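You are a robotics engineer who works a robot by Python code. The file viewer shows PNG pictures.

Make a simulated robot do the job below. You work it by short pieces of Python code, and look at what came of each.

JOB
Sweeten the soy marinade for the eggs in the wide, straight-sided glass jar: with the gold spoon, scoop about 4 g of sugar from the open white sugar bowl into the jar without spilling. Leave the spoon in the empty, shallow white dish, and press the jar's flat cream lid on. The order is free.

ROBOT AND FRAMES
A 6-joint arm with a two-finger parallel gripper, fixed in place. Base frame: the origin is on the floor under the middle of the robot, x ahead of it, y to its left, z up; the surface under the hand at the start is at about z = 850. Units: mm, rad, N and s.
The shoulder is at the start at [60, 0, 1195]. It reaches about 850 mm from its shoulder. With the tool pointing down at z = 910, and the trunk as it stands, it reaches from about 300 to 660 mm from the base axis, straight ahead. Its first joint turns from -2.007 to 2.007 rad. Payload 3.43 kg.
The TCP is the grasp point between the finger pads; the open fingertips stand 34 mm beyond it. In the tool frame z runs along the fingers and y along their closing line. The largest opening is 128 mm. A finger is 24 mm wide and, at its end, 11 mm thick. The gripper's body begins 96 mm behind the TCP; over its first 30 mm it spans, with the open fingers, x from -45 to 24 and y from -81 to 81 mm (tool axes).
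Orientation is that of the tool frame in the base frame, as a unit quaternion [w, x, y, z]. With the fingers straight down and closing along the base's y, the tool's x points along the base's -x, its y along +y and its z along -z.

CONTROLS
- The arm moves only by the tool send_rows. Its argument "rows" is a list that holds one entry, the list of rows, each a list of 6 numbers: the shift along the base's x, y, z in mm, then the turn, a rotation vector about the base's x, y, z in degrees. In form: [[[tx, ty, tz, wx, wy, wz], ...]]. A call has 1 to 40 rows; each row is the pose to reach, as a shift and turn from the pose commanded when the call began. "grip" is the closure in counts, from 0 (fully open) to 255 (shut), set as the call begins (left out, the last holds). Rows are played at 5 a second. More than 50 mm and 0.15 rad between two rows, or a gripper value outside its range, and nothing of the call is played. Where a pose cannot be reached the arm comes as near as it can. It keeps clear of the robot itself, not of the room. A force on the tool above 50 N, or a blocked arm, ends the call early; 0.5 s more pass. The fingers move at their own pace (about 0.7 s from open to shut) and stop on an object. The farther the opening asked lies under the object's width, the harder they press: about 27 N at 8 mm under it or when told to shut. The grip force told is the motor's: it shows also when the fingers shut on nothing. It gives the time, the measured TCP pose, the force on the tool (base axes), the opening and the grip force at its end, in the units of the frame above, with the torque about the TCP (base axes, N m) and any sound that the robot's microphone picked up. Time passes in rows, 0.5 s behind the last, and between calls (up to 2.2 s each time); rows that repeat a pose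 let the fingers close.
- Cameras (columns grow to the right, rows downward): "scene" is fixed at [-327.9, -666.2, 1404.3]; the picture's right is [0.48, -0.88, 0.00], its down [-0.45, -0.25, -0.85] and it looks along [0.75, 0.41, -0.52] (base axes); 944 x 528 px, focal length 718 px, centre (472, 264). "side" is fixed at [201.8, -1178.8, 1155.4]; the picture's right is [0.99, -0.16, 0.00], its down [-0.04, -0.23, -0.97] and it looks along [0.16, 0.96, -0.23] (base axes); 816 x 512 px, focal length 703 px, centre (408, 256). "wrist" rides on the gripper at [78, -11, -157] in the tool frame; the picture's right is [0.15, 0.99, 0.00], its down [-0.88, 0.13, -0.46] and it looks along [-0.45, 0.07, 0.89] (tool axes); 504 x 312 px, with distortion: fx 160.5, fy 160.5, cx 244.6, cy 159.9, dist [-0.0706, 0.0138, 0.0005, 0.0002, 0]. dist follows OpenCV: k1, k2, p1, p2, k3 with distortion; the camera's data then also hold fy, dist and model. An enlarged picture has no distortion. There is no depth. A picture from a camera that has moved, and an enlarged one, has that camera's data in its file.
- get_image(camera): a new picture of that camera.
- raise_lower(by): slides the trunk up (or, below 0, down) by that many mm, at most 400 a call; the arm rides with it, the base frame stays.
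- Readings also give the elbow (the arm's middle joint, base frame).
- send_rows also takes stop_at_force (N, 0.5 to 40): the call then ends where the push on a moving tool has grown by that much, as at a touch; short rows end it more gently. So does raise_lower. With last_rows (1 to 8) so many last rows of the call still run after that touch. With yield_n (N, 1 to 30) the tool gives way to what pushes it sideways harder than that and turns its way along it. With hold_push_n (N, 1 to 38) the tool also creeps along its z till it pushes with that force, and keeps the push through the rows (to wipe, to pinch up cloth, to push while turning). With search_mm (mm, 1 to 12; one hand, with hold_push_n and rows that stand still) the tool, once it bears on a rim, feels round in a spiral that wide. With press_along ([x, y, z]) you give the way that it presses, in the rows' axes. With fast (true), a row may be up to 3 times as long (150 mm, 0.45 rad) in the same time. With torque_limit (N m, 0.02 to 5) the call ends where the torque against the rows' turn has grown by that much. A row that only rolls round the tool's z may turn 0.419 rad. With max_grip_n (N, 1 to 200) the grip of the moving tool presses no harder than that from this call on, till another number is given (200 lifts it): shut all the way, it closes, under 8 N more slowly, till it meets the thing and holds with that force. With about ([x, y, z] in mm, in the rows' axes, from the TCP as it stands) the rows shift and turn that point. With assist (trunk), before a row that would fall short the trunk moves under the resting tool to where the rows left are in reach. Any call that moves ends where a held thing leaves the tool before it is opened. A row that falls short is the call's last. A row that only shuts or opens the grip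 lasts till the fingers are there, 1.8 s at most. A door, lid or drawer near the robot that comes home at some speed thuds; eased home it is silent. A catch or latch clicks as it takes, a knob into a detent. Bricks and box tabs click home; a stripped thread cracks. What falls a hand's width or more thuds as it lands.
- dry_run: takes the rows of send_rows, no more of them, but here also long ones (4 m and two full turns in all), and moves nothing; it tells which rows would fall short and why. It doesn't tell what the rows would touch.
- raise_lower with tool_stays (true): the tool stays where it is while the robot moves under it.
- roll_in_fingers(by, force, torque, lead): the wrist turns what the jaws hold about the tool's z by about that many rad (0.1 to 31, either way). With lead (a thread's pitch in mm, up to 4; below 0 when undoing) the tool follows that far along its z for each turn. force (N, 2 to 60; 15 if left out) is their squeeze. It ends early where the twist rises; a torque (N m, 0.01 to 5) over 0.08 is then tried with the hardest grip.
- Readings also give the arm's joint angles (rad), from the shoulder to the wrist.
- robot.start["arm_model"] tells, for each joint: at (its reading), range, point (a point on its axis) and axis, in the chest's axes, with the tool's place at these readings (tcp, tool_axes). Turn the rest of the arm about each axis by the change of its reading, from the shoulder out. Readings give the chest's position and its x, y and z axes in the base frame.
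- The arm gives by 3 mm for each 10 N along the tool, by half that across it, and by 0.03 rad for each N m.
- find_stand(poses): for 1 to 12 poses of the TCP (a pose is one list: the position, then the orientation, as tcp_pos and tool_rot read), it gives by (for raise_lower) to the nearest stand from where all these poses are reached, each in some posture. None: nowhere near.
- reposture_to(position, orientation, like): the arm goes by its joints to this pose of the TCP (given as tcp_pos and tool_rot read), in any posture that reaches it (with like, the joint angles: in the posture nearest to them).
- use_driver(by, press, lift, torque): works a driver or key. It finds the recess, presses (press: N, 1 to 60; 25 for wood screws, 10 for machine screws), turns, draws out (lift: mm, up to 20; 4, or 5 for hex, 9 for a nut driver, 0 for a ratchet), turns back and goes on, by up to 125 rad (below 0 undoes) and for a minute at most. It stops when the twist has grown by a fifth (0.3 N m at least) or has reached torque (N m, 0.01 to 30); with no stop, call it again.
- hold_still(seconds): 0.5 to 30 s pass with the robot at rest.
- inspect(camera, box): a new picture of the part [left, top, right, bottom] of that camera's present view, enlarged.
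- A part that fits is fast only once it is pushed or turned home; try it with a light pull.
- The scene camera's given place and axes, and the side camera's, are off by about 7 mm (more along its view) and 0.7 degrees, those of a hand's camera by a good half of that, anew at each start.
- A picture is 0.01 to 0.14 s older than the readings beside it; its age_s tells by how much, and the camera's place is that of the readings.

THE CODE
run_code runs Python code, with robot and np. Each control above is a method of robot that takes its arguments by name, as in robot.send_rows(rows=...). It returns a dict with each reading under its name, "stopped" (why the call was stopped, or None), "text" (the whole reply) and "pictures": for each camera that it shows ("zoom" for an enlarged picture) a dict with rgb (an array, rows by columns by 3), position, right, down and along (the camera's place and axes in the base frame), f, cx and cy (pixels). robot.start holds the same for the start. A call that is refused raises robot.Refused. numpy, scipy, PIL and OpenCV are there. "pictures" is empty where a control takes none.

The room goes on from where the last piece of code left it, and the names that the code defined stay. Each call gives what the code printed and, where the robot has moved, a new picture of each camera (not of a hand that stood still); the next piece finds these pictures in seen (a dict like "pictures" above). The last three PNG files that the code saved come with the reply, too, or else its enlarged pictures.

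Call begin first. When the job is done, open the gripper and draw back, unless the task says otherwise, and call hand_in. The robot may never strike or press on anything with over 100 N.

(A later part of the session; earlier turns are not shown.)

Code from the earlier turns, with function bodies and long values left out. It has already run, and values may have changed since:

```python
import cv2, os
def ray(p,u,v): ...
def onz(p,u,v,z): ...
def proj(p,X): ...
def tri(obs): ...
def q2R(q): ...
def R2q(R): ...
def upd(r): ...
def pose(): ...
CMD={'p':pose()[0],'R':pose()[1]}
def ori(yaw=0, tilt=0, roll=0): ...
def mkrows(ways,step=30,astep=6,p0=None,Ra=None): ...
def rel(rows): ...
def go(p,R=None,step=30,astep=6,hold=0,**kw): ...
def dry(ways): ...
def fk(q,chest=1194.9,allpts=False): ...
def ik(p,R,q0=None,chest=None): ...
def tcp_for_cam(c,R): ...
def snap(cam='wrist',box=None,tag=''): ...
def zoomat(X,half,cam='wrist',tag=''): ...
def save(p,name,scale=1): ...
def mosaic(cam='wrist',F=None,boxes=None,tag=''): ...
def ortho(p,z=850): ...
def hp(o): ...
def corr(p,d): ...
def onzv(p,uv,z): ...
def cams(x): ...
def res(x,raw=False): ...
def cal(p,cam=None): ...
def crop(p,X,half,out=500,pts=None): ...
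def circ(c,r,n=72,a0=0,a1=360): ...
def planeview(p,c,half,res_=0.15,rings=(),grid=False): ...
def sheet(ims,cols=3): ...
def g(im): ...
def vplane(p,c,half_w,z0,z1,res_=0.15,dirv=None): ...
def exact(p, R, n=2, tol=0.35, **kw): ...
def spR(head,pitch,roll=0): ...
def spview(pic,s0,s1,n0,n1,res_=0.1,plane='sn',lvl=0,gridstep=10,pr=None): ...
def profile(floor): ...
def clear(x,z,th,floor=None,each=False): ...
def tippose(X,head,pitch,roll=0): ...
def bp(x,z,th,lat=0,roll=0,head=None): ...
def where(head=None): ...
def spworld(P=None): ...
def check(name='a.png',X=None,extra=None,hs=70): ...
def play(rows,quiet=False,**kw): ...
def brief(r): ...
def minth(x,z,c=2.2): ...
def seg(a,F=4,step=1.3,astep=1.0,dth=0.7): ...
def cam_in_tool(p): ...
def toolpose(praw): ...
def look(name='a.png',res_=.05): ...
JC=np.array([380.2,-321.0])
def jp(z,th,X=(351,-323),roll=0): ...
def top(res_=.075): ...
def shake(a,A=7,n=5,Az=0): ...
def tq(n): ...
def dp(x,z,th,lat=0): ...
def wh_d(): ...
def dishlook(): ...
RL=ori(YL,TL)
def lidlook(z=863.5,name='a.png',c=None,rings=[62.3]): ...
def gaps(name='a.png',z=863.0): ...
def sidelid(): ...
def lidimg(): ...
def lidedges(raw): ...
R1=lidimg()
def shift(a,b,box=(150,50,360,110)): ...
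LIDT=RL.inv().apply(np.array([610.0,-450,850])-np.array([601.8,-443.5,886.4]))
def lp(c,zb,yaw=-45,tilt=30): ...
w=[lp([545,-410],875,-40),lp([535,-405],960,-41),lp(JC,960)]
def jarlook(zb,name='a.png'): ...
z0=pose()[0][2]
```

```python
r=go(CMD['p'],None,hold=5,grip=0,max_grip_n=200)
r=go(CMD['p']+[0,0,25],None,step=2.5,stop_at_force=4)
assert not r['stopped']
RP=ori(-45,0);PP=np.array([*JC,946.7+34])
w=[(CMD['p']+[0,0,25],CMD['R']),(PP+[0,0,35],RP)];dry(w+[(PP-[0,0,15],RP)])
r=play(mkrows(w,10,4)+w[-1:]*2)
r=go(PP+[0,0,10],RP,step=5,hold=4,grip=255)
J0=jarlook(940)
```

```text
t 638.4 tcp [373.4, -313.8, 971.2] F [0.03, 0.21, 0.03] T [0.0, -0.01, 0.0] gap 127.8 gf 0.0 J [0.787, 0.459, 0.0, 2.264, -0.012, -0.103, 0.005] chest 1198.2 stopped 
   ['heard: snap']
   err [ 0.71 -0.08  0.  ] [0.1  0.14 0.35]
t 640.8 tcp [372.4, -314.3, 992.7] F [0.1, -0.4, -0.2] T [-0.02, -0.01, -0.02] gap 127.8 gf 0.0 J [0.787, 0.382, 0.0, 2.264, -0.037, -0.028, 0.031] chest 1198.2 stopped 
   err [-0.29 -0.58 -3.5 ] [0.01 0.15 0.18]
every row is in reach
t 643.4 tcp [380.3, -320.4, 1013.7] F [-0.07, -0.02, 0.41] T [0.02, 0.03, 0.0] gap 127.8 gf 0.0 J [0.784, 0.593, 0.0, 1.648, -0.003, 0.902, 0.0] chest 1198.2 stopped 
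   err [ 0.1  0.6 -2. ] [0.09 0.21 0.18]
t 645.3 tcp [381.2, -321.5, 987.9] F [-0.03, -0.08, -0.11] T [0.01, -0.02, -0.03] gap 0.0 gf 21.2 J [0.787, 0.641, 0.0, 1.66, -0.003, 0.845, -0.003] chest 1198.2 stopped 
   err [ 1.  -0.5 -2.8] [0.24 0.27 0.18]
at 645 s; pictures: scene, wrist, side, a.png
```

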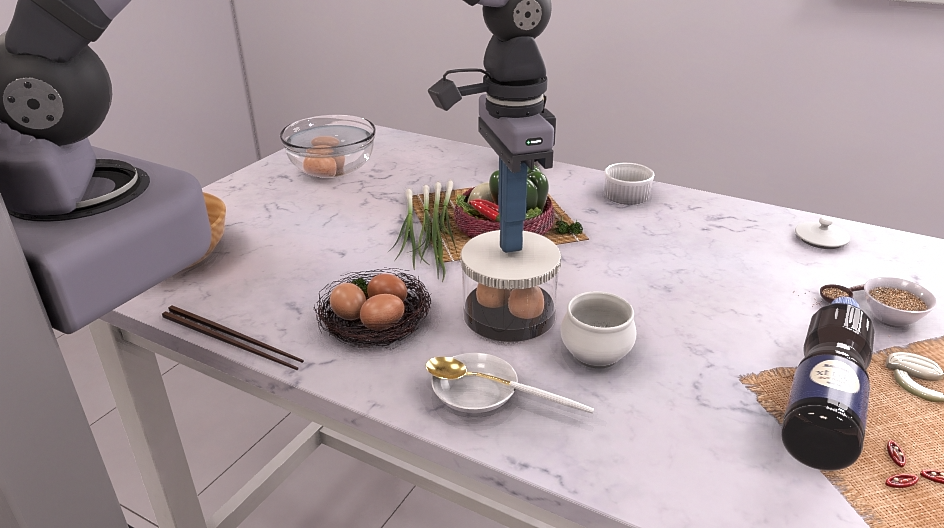

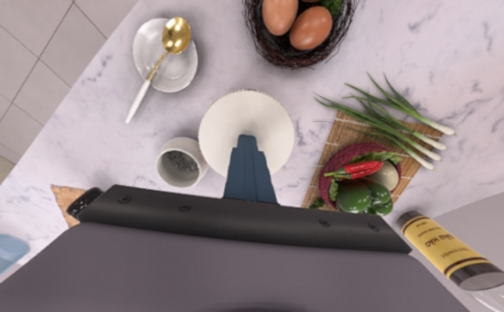

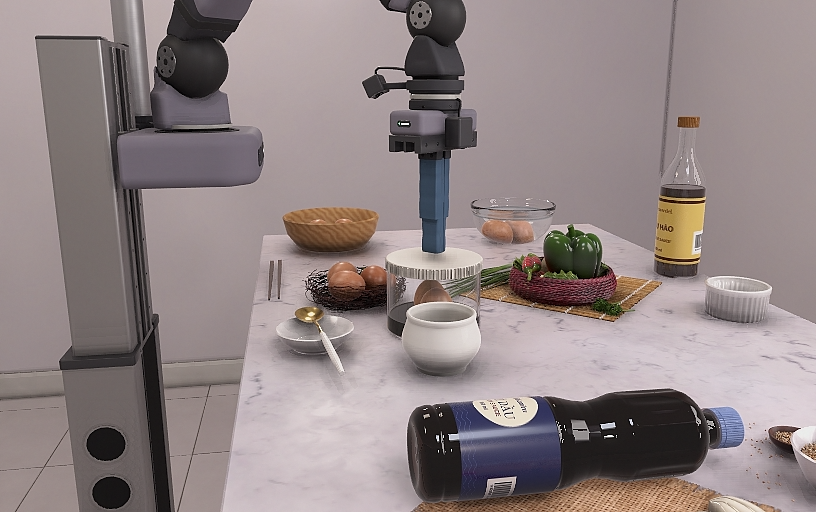

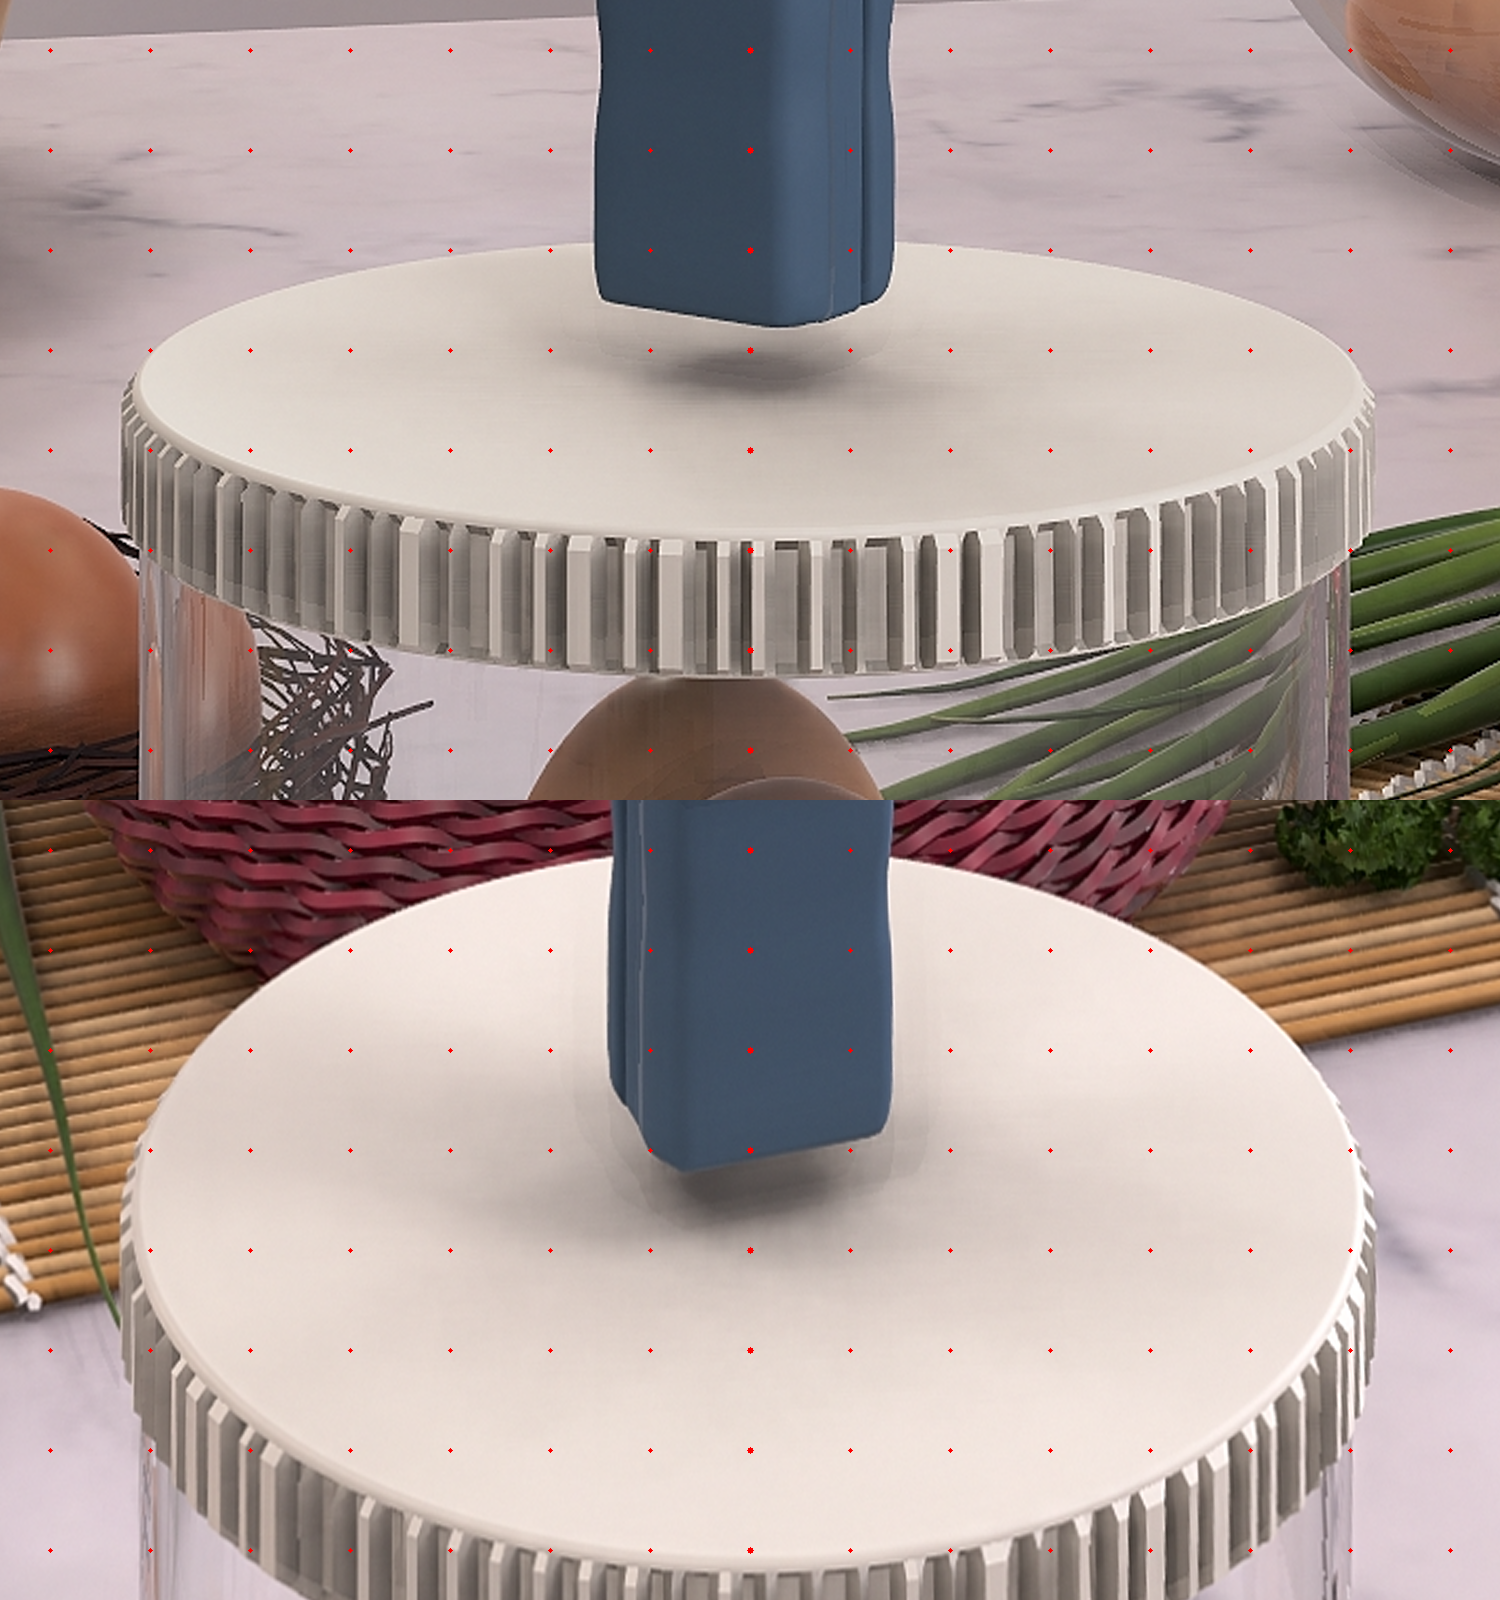

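```python
r=go(CMD['p']+[0,0,-24],None,step=0.8,stop_at_force=28);print(r['text'])
r=upd(robot.hold_still(seconds=1));brief(r)
r=go(CMD['p']+[0,0,22],None,step=4,hold=2)
J1=jarlook(940)
for a,b in zip(J0,J1):
    ga,gb=[cv2.cvtColor(x,cv2.COLOR_RGB2GRAY).astype(np.float32) for x in(a,b)]
    for x0,y0,x1,y1 in[(130,400,330,640),(1150,400,1370,640)]:
        c=cv2.matchTemplate(gb[y0-25:y1+25,x0-25:x1+25],ga[y0:y1,x0:x1],cv2.TM_CCOEFF_NORMED);_,mx,_,(u,v)=cv2.minMaxLoc(c);print((u-25)*.1,(v-25)*.1,round(mx,2))
```

```text
t 651.3 tcp [381.1, -322.3, 982.1] F [1.3, -0.5, 3.6] T [0.03, -0.05, 0.02] gap 0.0 gf 21.0 J [0.785, 0.656, 0.0, 1.66, -0.002, 0.826, -0.003] chest 1197.9 stopped stopped in row 28: the force on the tool changed by as much as was asked; the commanded pose now lies on the r
time: 651.3
tcp_pos: [381.1, -322.3, 982.1]
tool_rot: [0.001, 0.381, 0.925, -0.001]
force: [1.3, -0.5, 3.6]
torque: [0.03, -0.05, 0.02]
finger_gap: 0.0
grasp_force: 21.0
joint angles: [0.785, 0.656, 0.0, 1.66, -0.002, 0.826, -0.003]
elbow: [208.2, -147.3, 1413.7]
joints allow a turn about the tool's z of: [2.967, -2.967]
trunk travel left (down, up): [-879.0, 111.0]
chest position: [0.1, -0.6, 1197.9]
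chest axes: [[1.0, 0.0, 0.0004], [0.0, 1.0, -0.0004], [-0.0004, 0.0004, 1.0]]
stopped in row 28: the force on the tool changed by as much as was asked; the commanded pose now lies on the row's line, as far along as the tool got
t 652.3 tcp [381.1, -322.3, 982.0] F [0.54, -1.04, 4.68] T [-0.03, -0.02, 0.02] gap 0.0 gf 20.8 J [0.785, 0.656, 0.0, 1.663, -0.003, 0.822, -0.002] chest 1198.2 stopped 
t 654.1 tcp [380.3, -321.3, 1003.0] F [-0.22, -0.37, 0.13] T [0.0, 0.01, 0.02] gap 0.0 gf 21.5 J [0.785, 0.613, 0.0, 1.656, -0.003, 0.873, -0.003] chest 1198.2 stopped 
   err [ 0.1 -0.3 -1.1] [0.19 0.17 0.23]
0.0 0.0 1.0
0.0 0.0 0.99
0.0 0.0 1.0
0.0 0.0 0.99
at 654 s; pictures: scene, wrist, side, a.png
```

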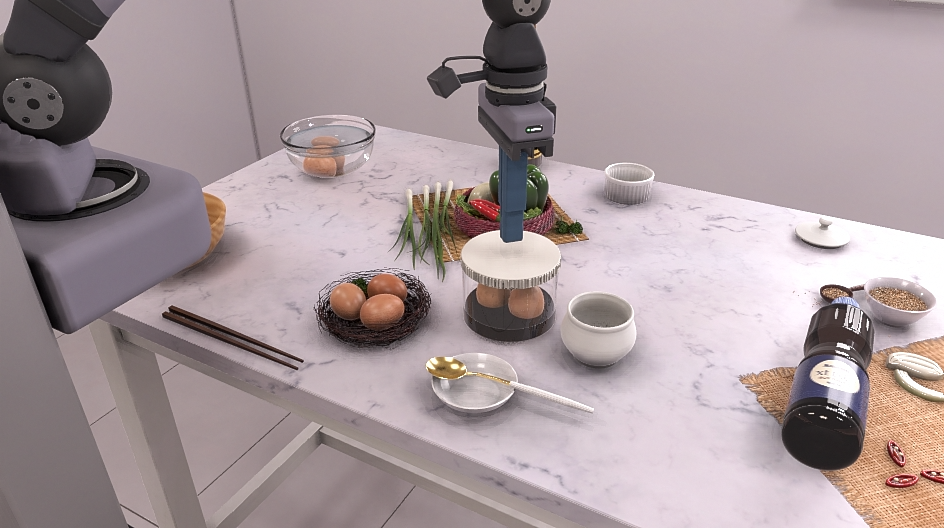

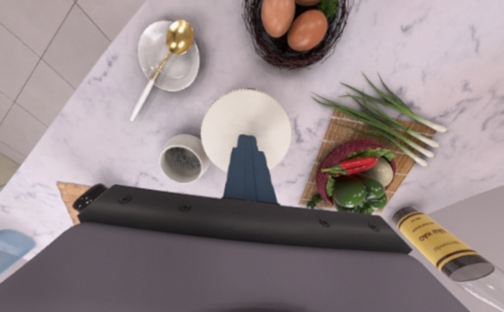

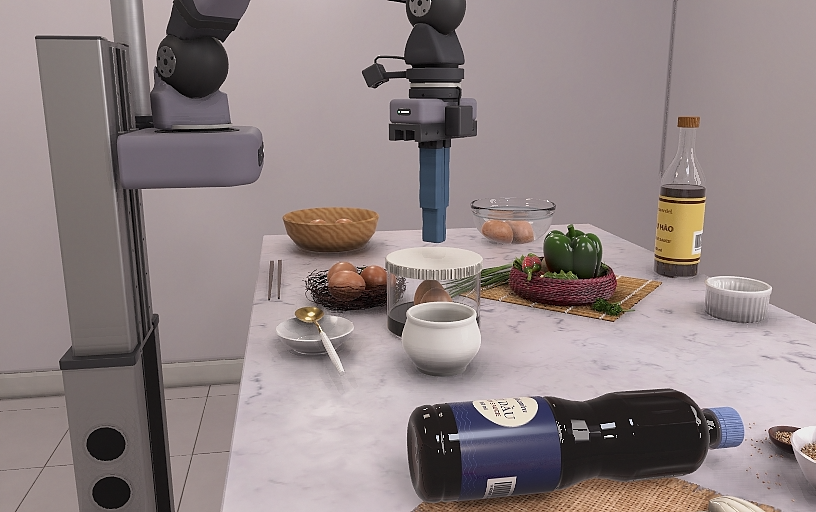

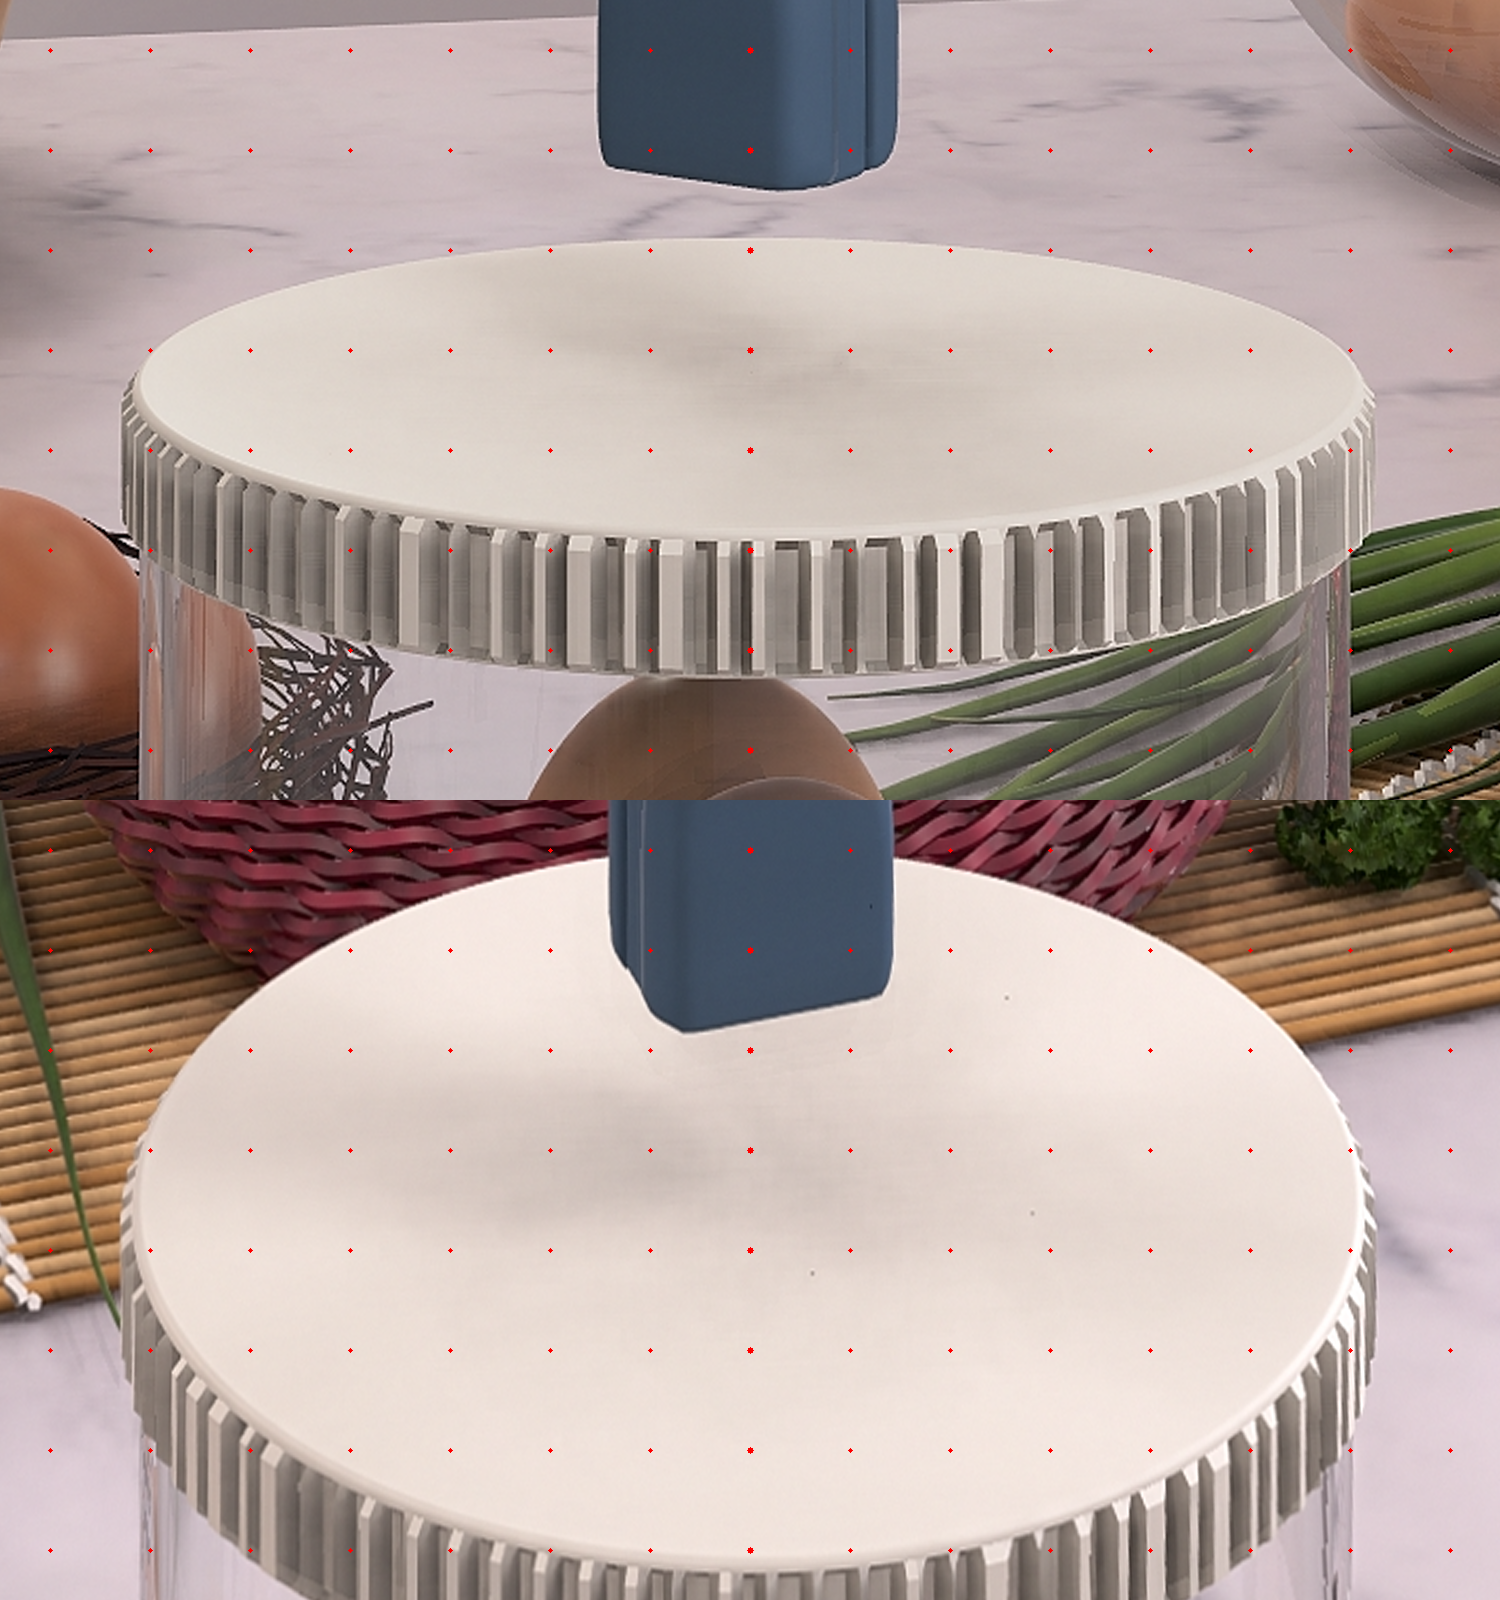

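```python
r=go(CMD['p'],None,hold=5,grip=0,quiet=True)
r=go(np.array([*JC,971.5]),RP,step=2,hold=2,stop_at_force=3)
if not r['stopped']:
    r=go(CMD['p'],None,hold=8,grip=255,max_grip_n=12)
    z0=pose()[0][2]
    r=go(CMD['p']+[0,0,3],None,step=0.25,stop_at_force=2.2);print('rose',pose()[0][2]-z0)
    r=upd(robot.hold_still(seconds=1));brief(r)
    J2=jarlook(940)
    for a,b in zip(J0,J2):
        ga,gb=[cv2.cvtColor(x,cv2.COLOR_RGB2GRAY).astype(np.float32) for x in(a,b)]
        for x0,y0,x1,y1 in[(1200,480,1370,640)]:
            c=cv2.matchTemplate(gb[y0-40:y1+40,x0-40:x1+40],ga[y0:y1,x0:x1],cv2.TM_CCOEFF_NORMED);_,mx,_,(u,v)=cv2.minMaxLoc(c);print((u-40)*.1,(v-40)*.1,round(mx,2))
```

```text
t 660.3 tcp [380.2, -321.8, 968.4] F [-0.02, -0.1, 0.02] T [0.0, -0.01, -0.01] gap 128.0 gf 0.0 J [0.787, 0.681, 0.0, 1.669, -0.003, 0.794, -0.003] chest 1198.2 stopped 
   err [ 0.  -0.8 -3.1] [0.19 0.17 0.23]
t 662.9 tcp [380.6, -321.4, 968.5] F [0.26, 0.14, 0.21] T [-0.01, -0.01, 0.0] gap 121.8 gf 10.4 J [0.785, 0.681, 0.0, 1.669, -0.002, 0.794, -0.003] chest 1198.2 stopped 
   err [ 0.4 -0.4 -3. ] [0.19 0.17 0.23]
t 664.8 tcp [379.0, -320.4, 969.4] F [-0.6, -0.4, 0.7] T [0.02, 0.01, 0.01] gap 121.8 gf 10.2 J [0.785, 0.677, 0.0, 1.674, -0.003, 0.792, -0.002] chest 1198.2 stopped stopped in row 7: the force on the tool changed by as much as was asked; the commanded pose now lies on the ro
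rose 0.8999999999999773
t 665.8 tcp [379.0, -320.4, 969.4] F [-0.02, 0.28, 0.28] T [-0.03, 0.03, -0.03] gap 121.8 gf 10.1 J [0.785, 0.677, 0.0, 1.674, -0.002, 0.792, -0.002] chest 1198.2 stopped 
-1.1 -0.2 0.91
-1.3 0.1 0.97
at 666 s; pictures: scene, wrist, side, a.png
```

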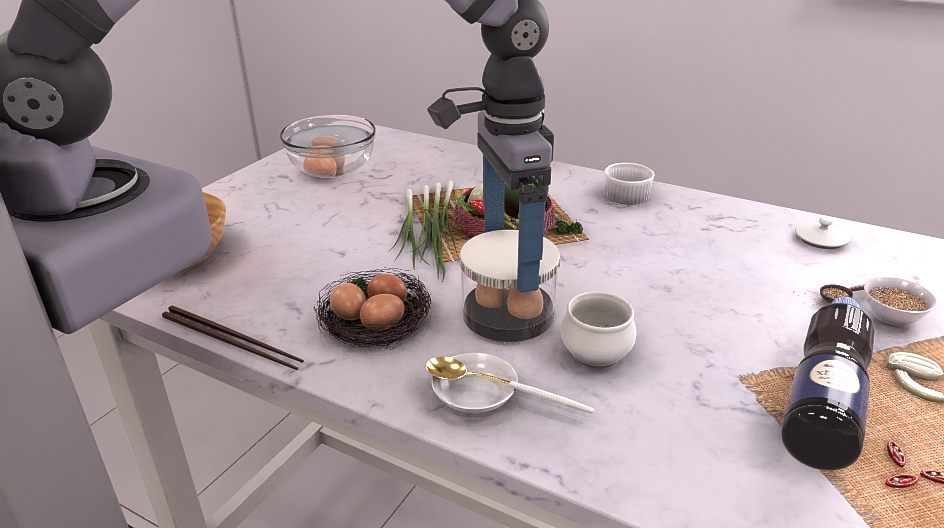

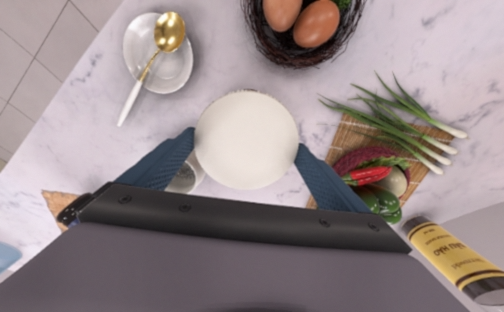

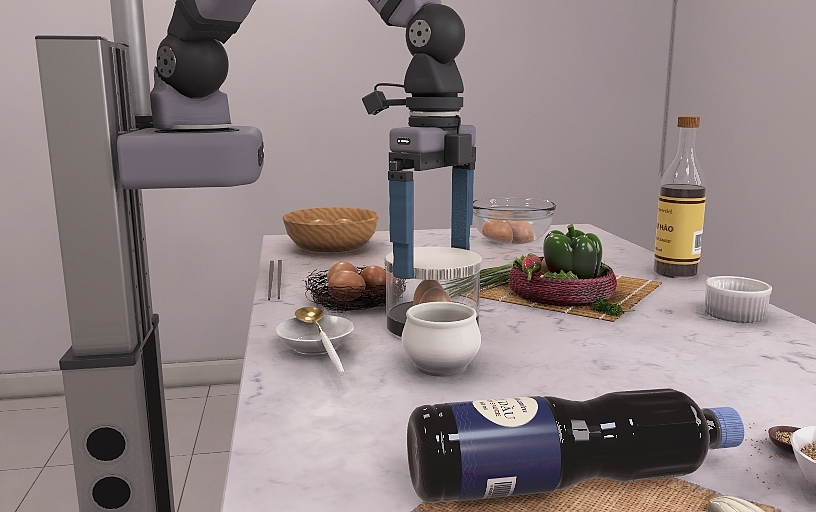

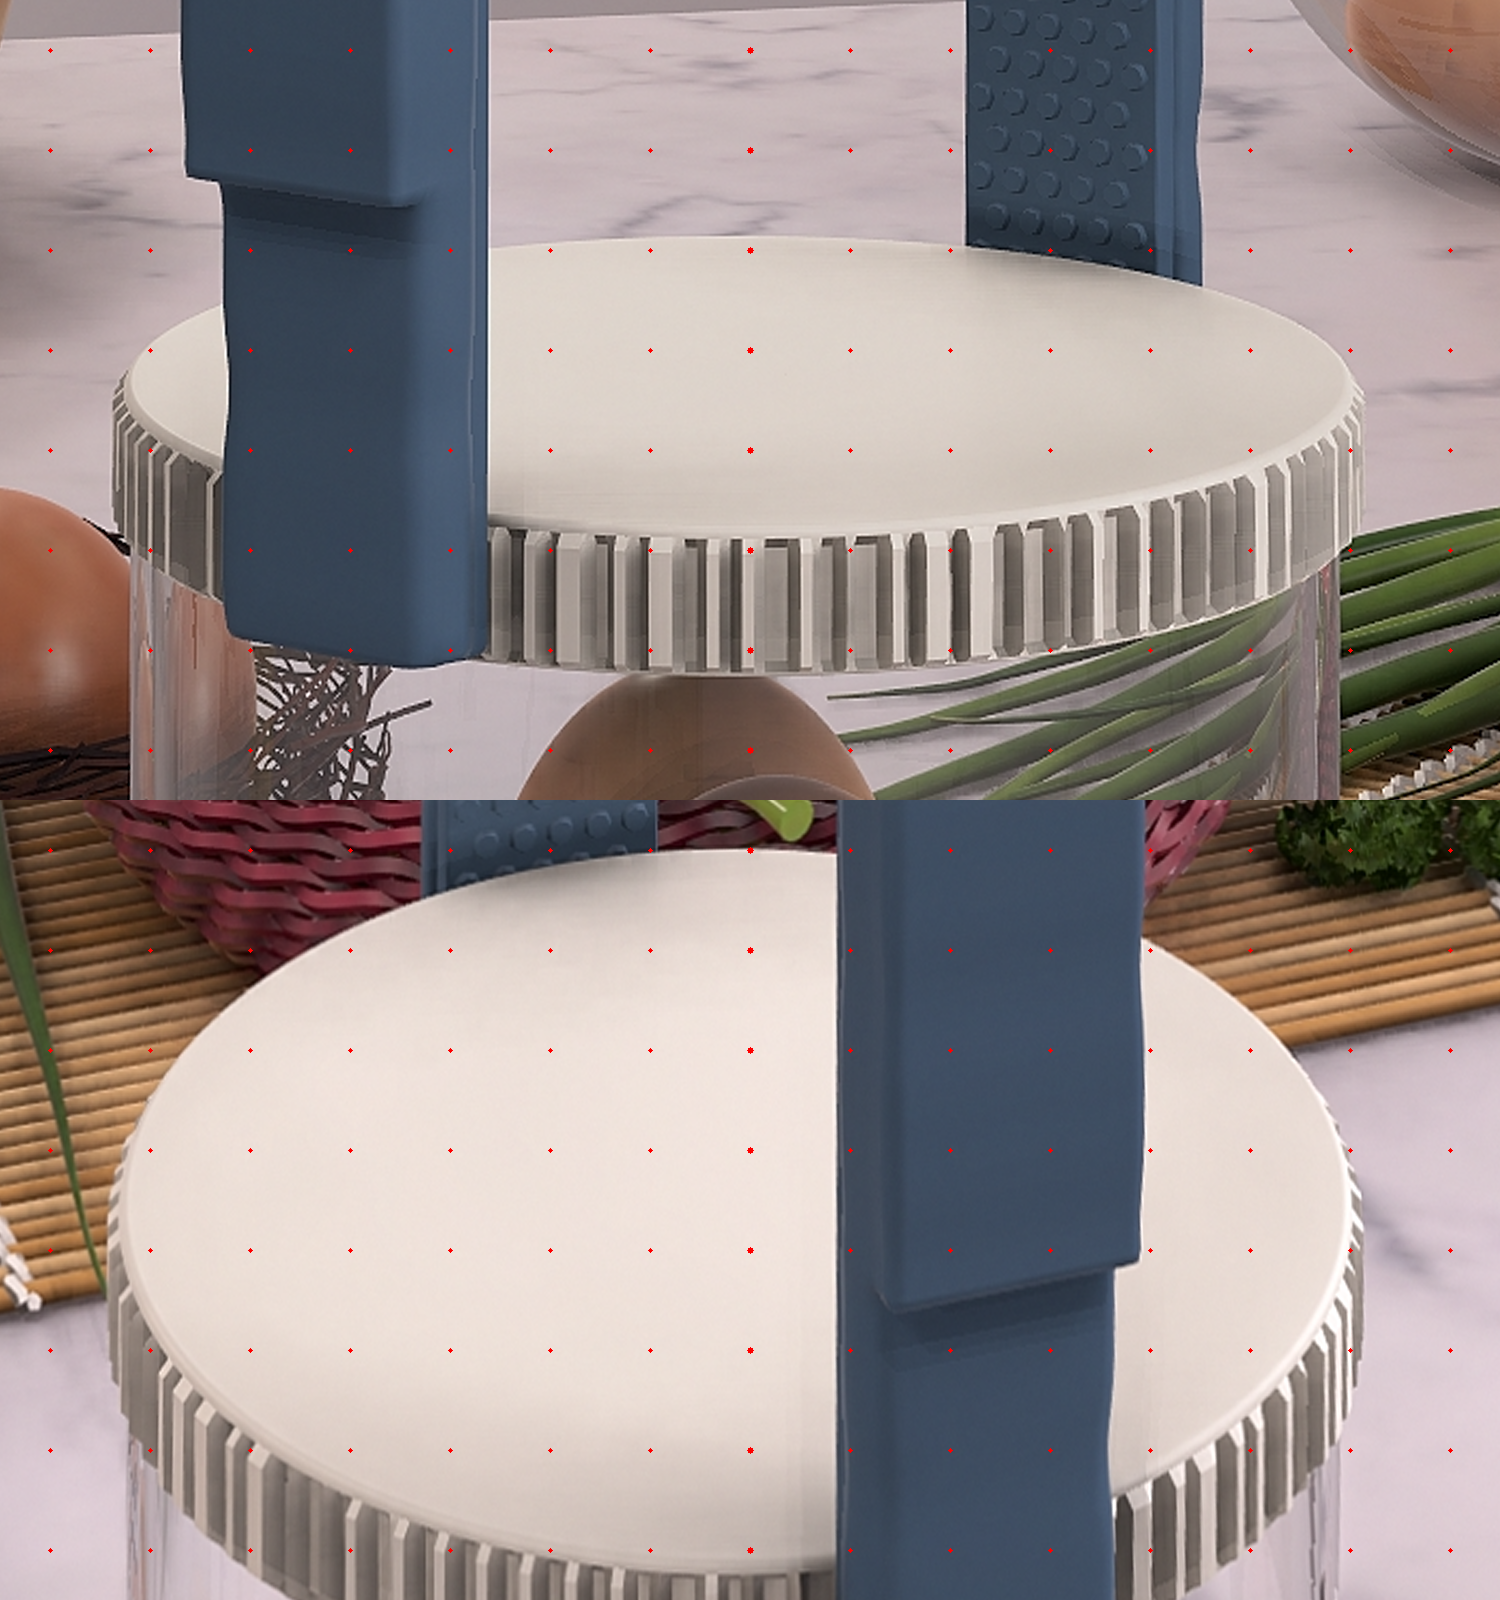

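```python
r=go(CMD['p'],None,hold=5,grip=0,max_grip_n=200)
r=go(CMD['p']+[0,0,30],None,step=3,stop_at_force=4)
assert not r['stopped']
r=go(np.array([379.2,-320,993]),RP,step=3,hold=5,grip=255)
r=go(CMD['p']+[0,0,-24],None,step=0.8,stop_at_force=22)
r=go(CMD['p']+[0,0,50],None,step=6,hold=1)
Rv=ori(-20,0);Pv=tcp_for_cam([265,-385,1215],Rv);print(Pv)
r=go(Pv,Rv,step=15,hold=3,grip=0)
M=cal(mosaic());save(M,'a.png')
save(zoomat([310,-390,870],190,'scene'),'b.png',1.6)
save(zoomat([310,-390,880],140,'side'),'c.png',1.6)
```

```text
t 667.4 tcp [379.2, -320.7, 969.5] F [-0.21, -0.13, 0.15] T [0.02, -0.01, 0.02] gap 128.1 gf 0.0 J [0.785, 0.677, 0.0, 1.672, -0.003, 0.792, -0.002] chest 1198.2 stopped 
   err [-1.   0.3 -2. ] [0.19 0.17 0.23]
t 669.8 tcp [379.4, -320.6, 998.3] F [-0.7, 0.1, -0.4] T [0.02, -0.01, 0.01] gap 128.1 gf 0.1 J [0.785, 0.62, 0.0, 1.662, -0.002, 0.862, -0.003] chest 1198.2 stopped 
   err [-0.8  0.4 -3.2] [0.19 0.17 0.23]
t 671.4 tcp [378.9, -320.6, 990.3] F [0.16, 0.19, -0.11] T [0.02, 0.0, 0.0] gap 0.0 gf 21.5 J [0.787, 0.632, 0.0, 1.672, -0.002, 0.838, -0.003] chest 1198.2 stopped 
   err [-0.3 -0.6 -2.7] [0.19 0.17 0.23]
t 677.0 tcp [380.0, -320.4, 981.8] F [-0.5, 0.3, 4.0] T [0.0, -0.03, 0.0] gap 0.0 gf 20.4 J [0.785, 0.653, 0.0, 1.667, -0.002, 0.822, -0.003] chest 1198.5 stopped stopped in row 26: the force on the tool changed by as much as was asked; the commanded pose now lies on the r
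t 679.2 tcp [379.3, -321.8, 1029.6] F [0.6, 0.3, 1.0] T [-0.01, -0.03, -0.01] gap 0.0 gf 20.4 J [0.787, 0.56, 0.0, 1.644, -0.002, 0.937, -0.005] chest 1198.8 stopped 
   err [ 0.1 -1.8 -2.2] [0.04 0.11 0.23]
[ 342.06 -401.34 1058.  ]
t 681.2 tcp [342.0, -401.2, 1057.0] F [0.2, -0.02, -0.1] T [-0.01, 0.03, 0.02] gap 128.2 gf 0.1 J [0.958, 0.644, 0.0, 1.405, -0.002, 1.098, -0.609] chest 1198.8 stopped 
   err [-0.06  0.14 -1.  ] [0.04 0.23 0.08]
at 681 s; pictures: scene, wrist, side, a.png, b.png, c.png
```

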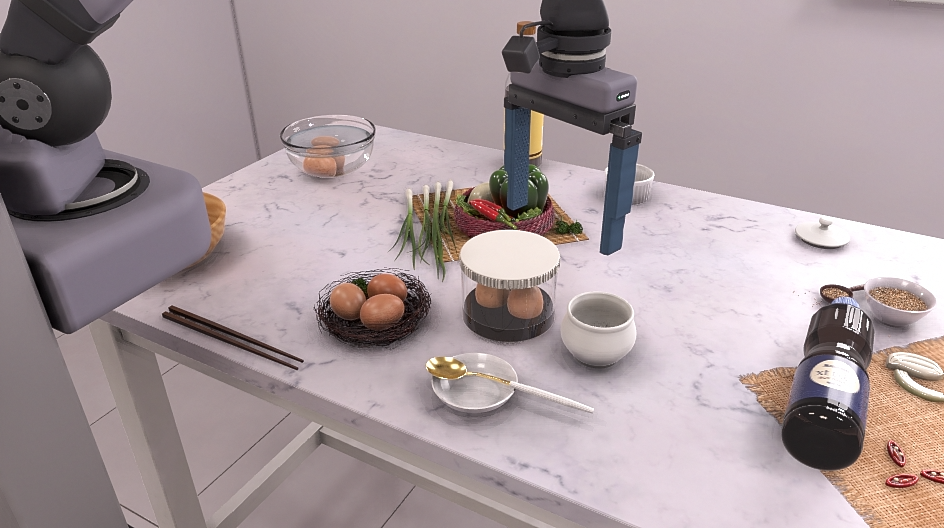

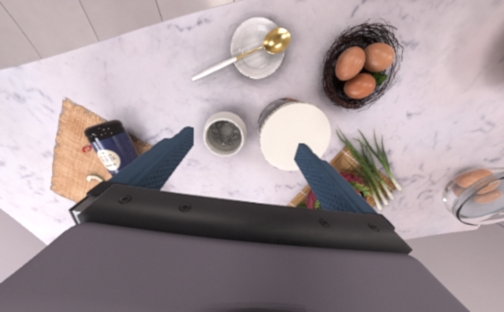

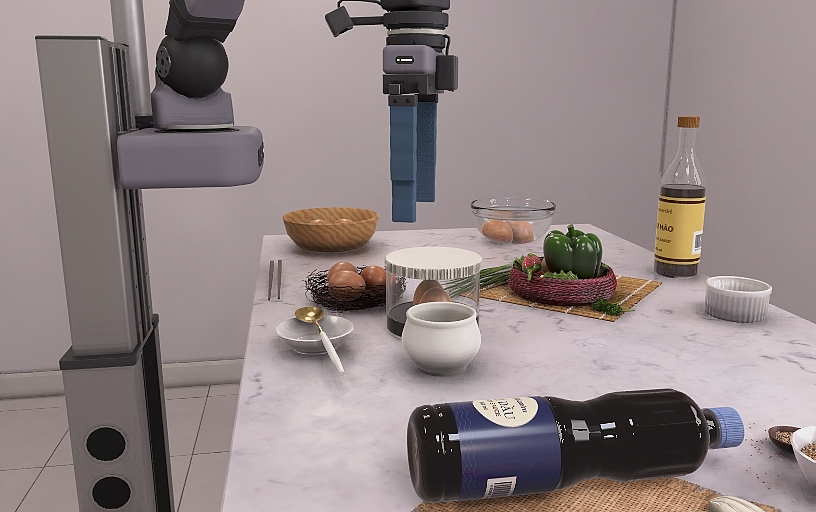

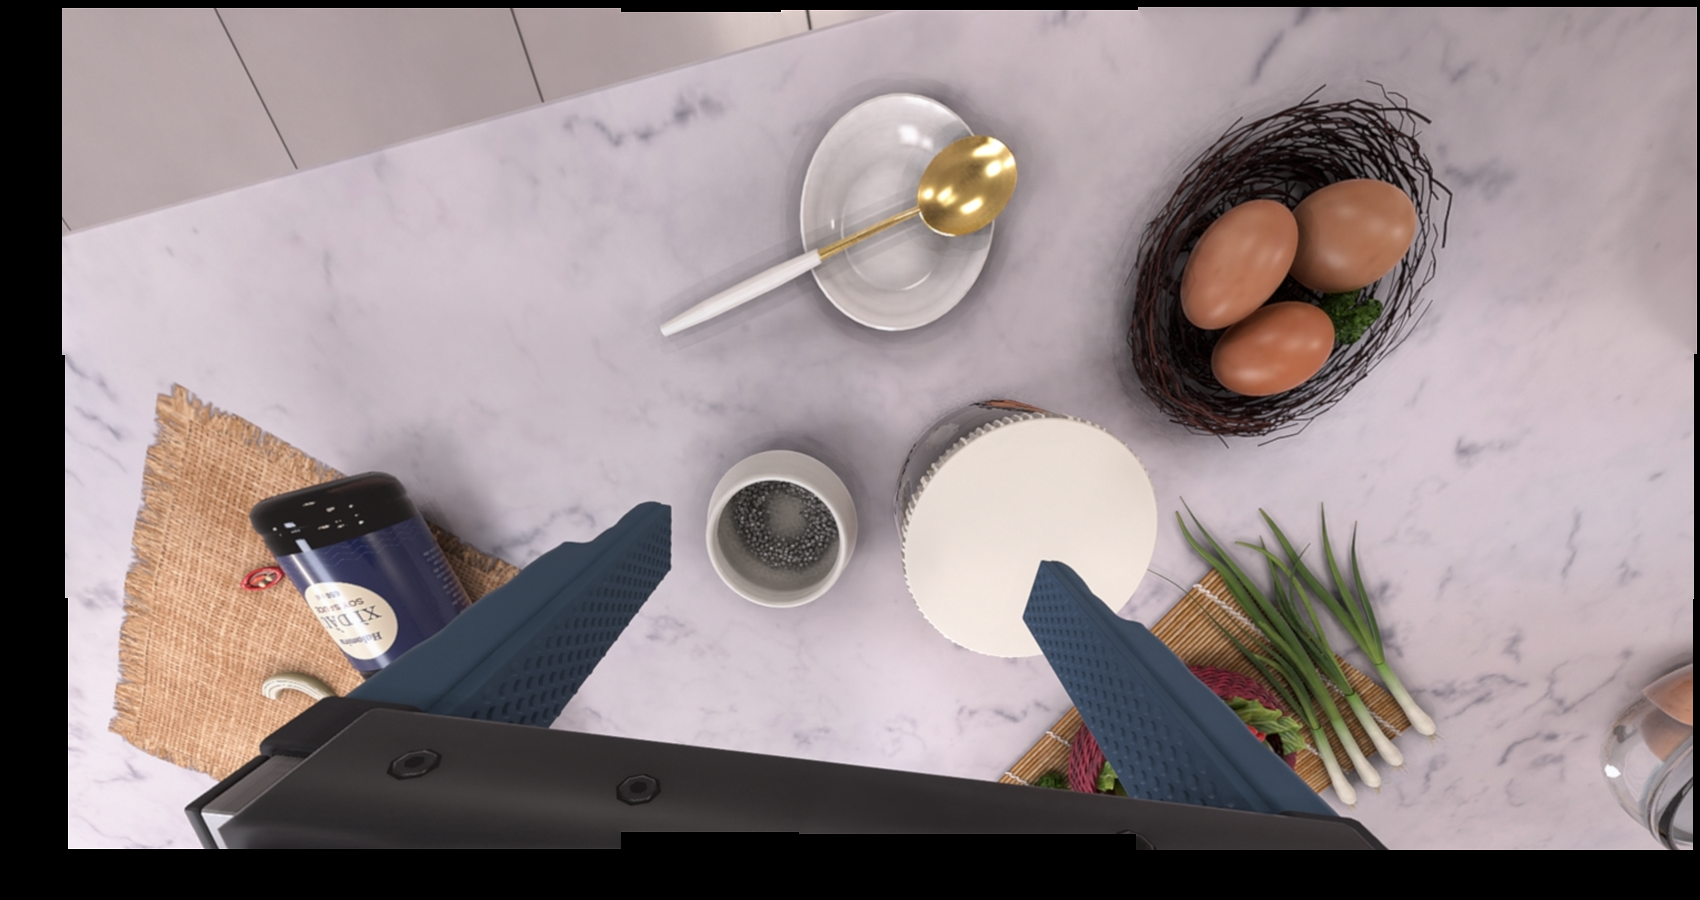

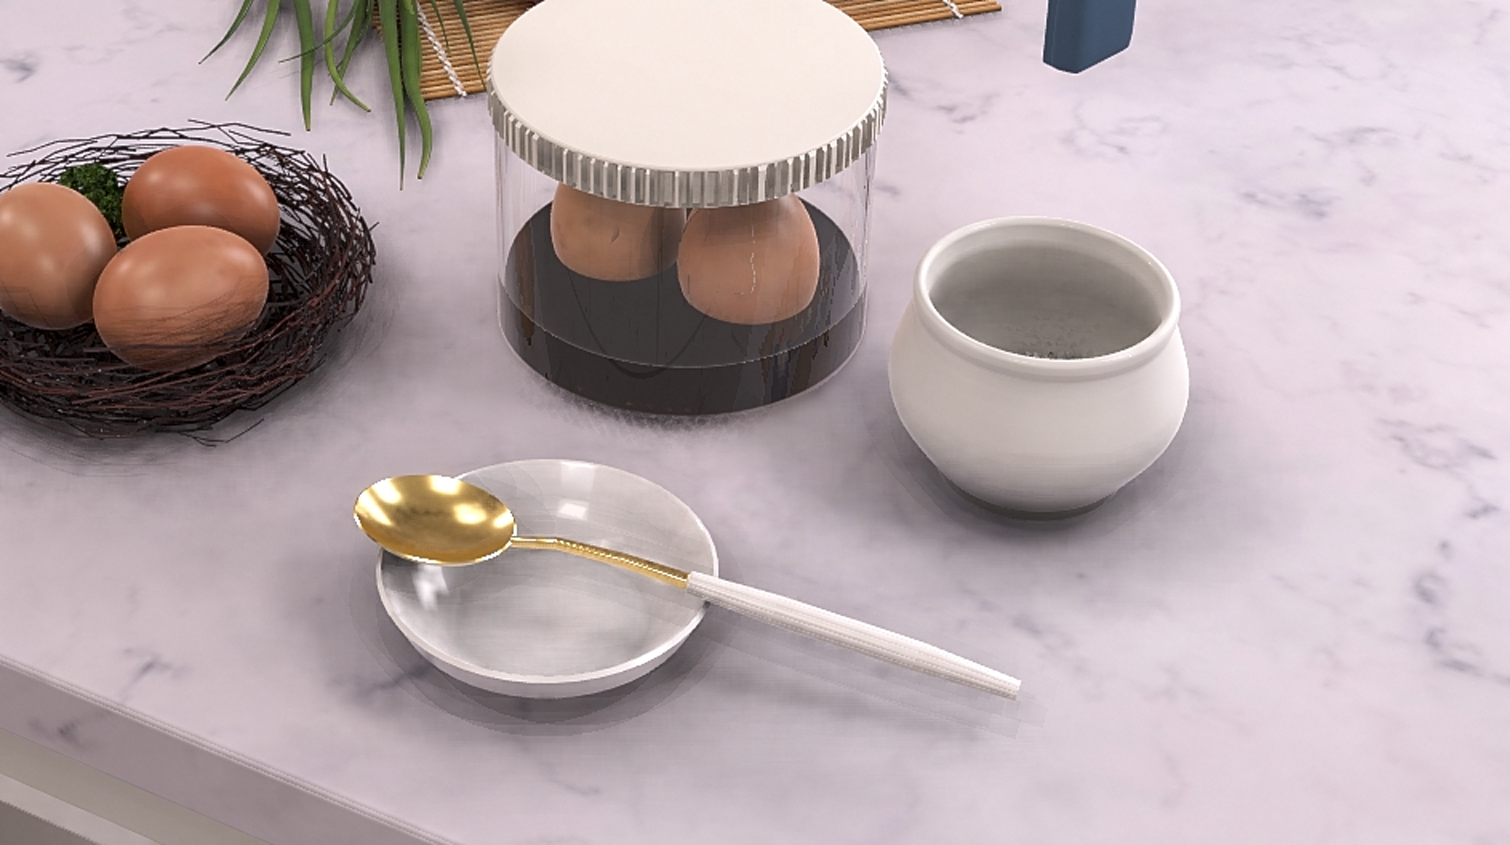

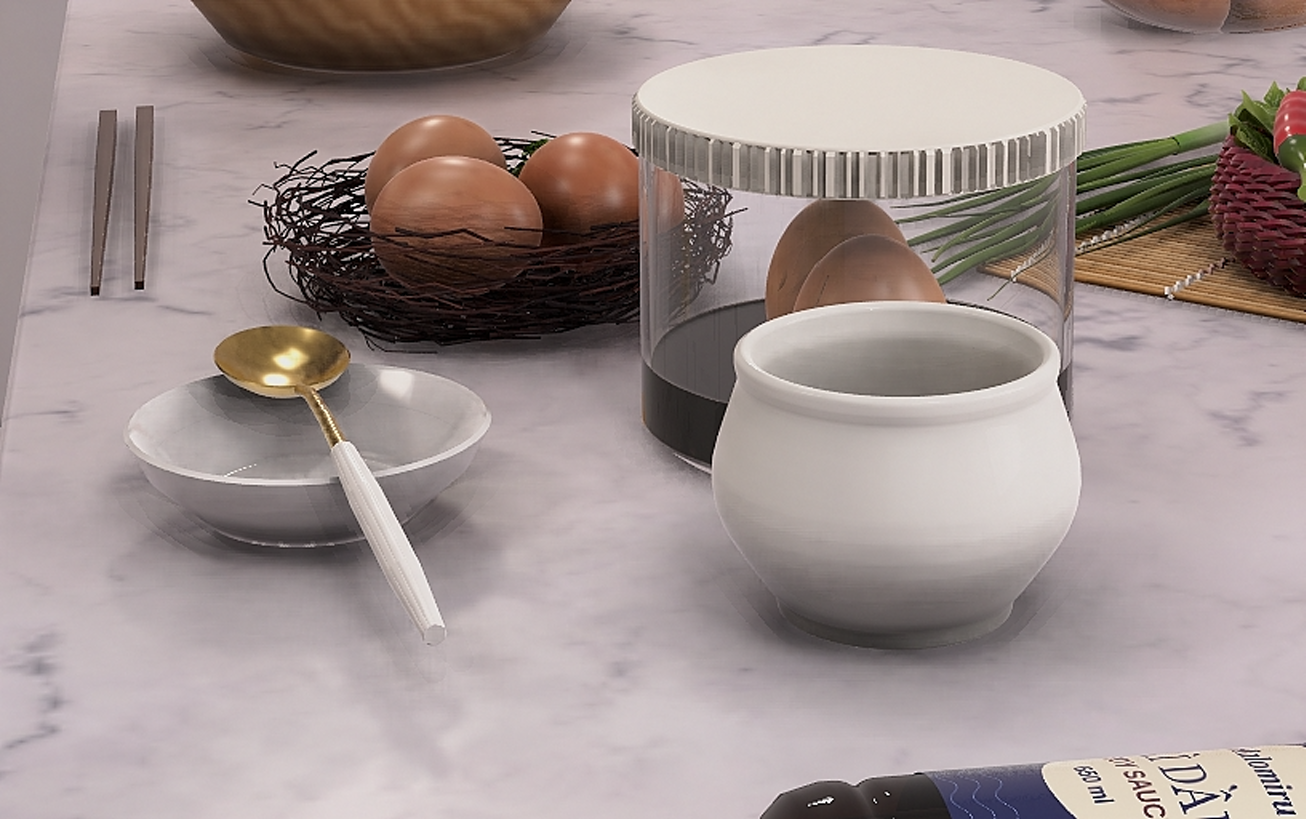

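```python
a=zoomat([335,-335,853],78,'scene');b=zoomat([335,-335,853],68,'side');c=zoomat([335,-330,853],42,'wrist')
def enh(im,g=1.0):
    return np.clip(255*(im/255.)**g,0,255).astype(np.uint8)
save(enh(a['rgb'],.7),'a.png',1.6);save(enh(b['rgb'],.7),'b.png',1.5);save(enh(c['rgb'],.7),'c.png',2.4)
```

```text
at 681 s; pictures: a.png, b.png, c.png
```

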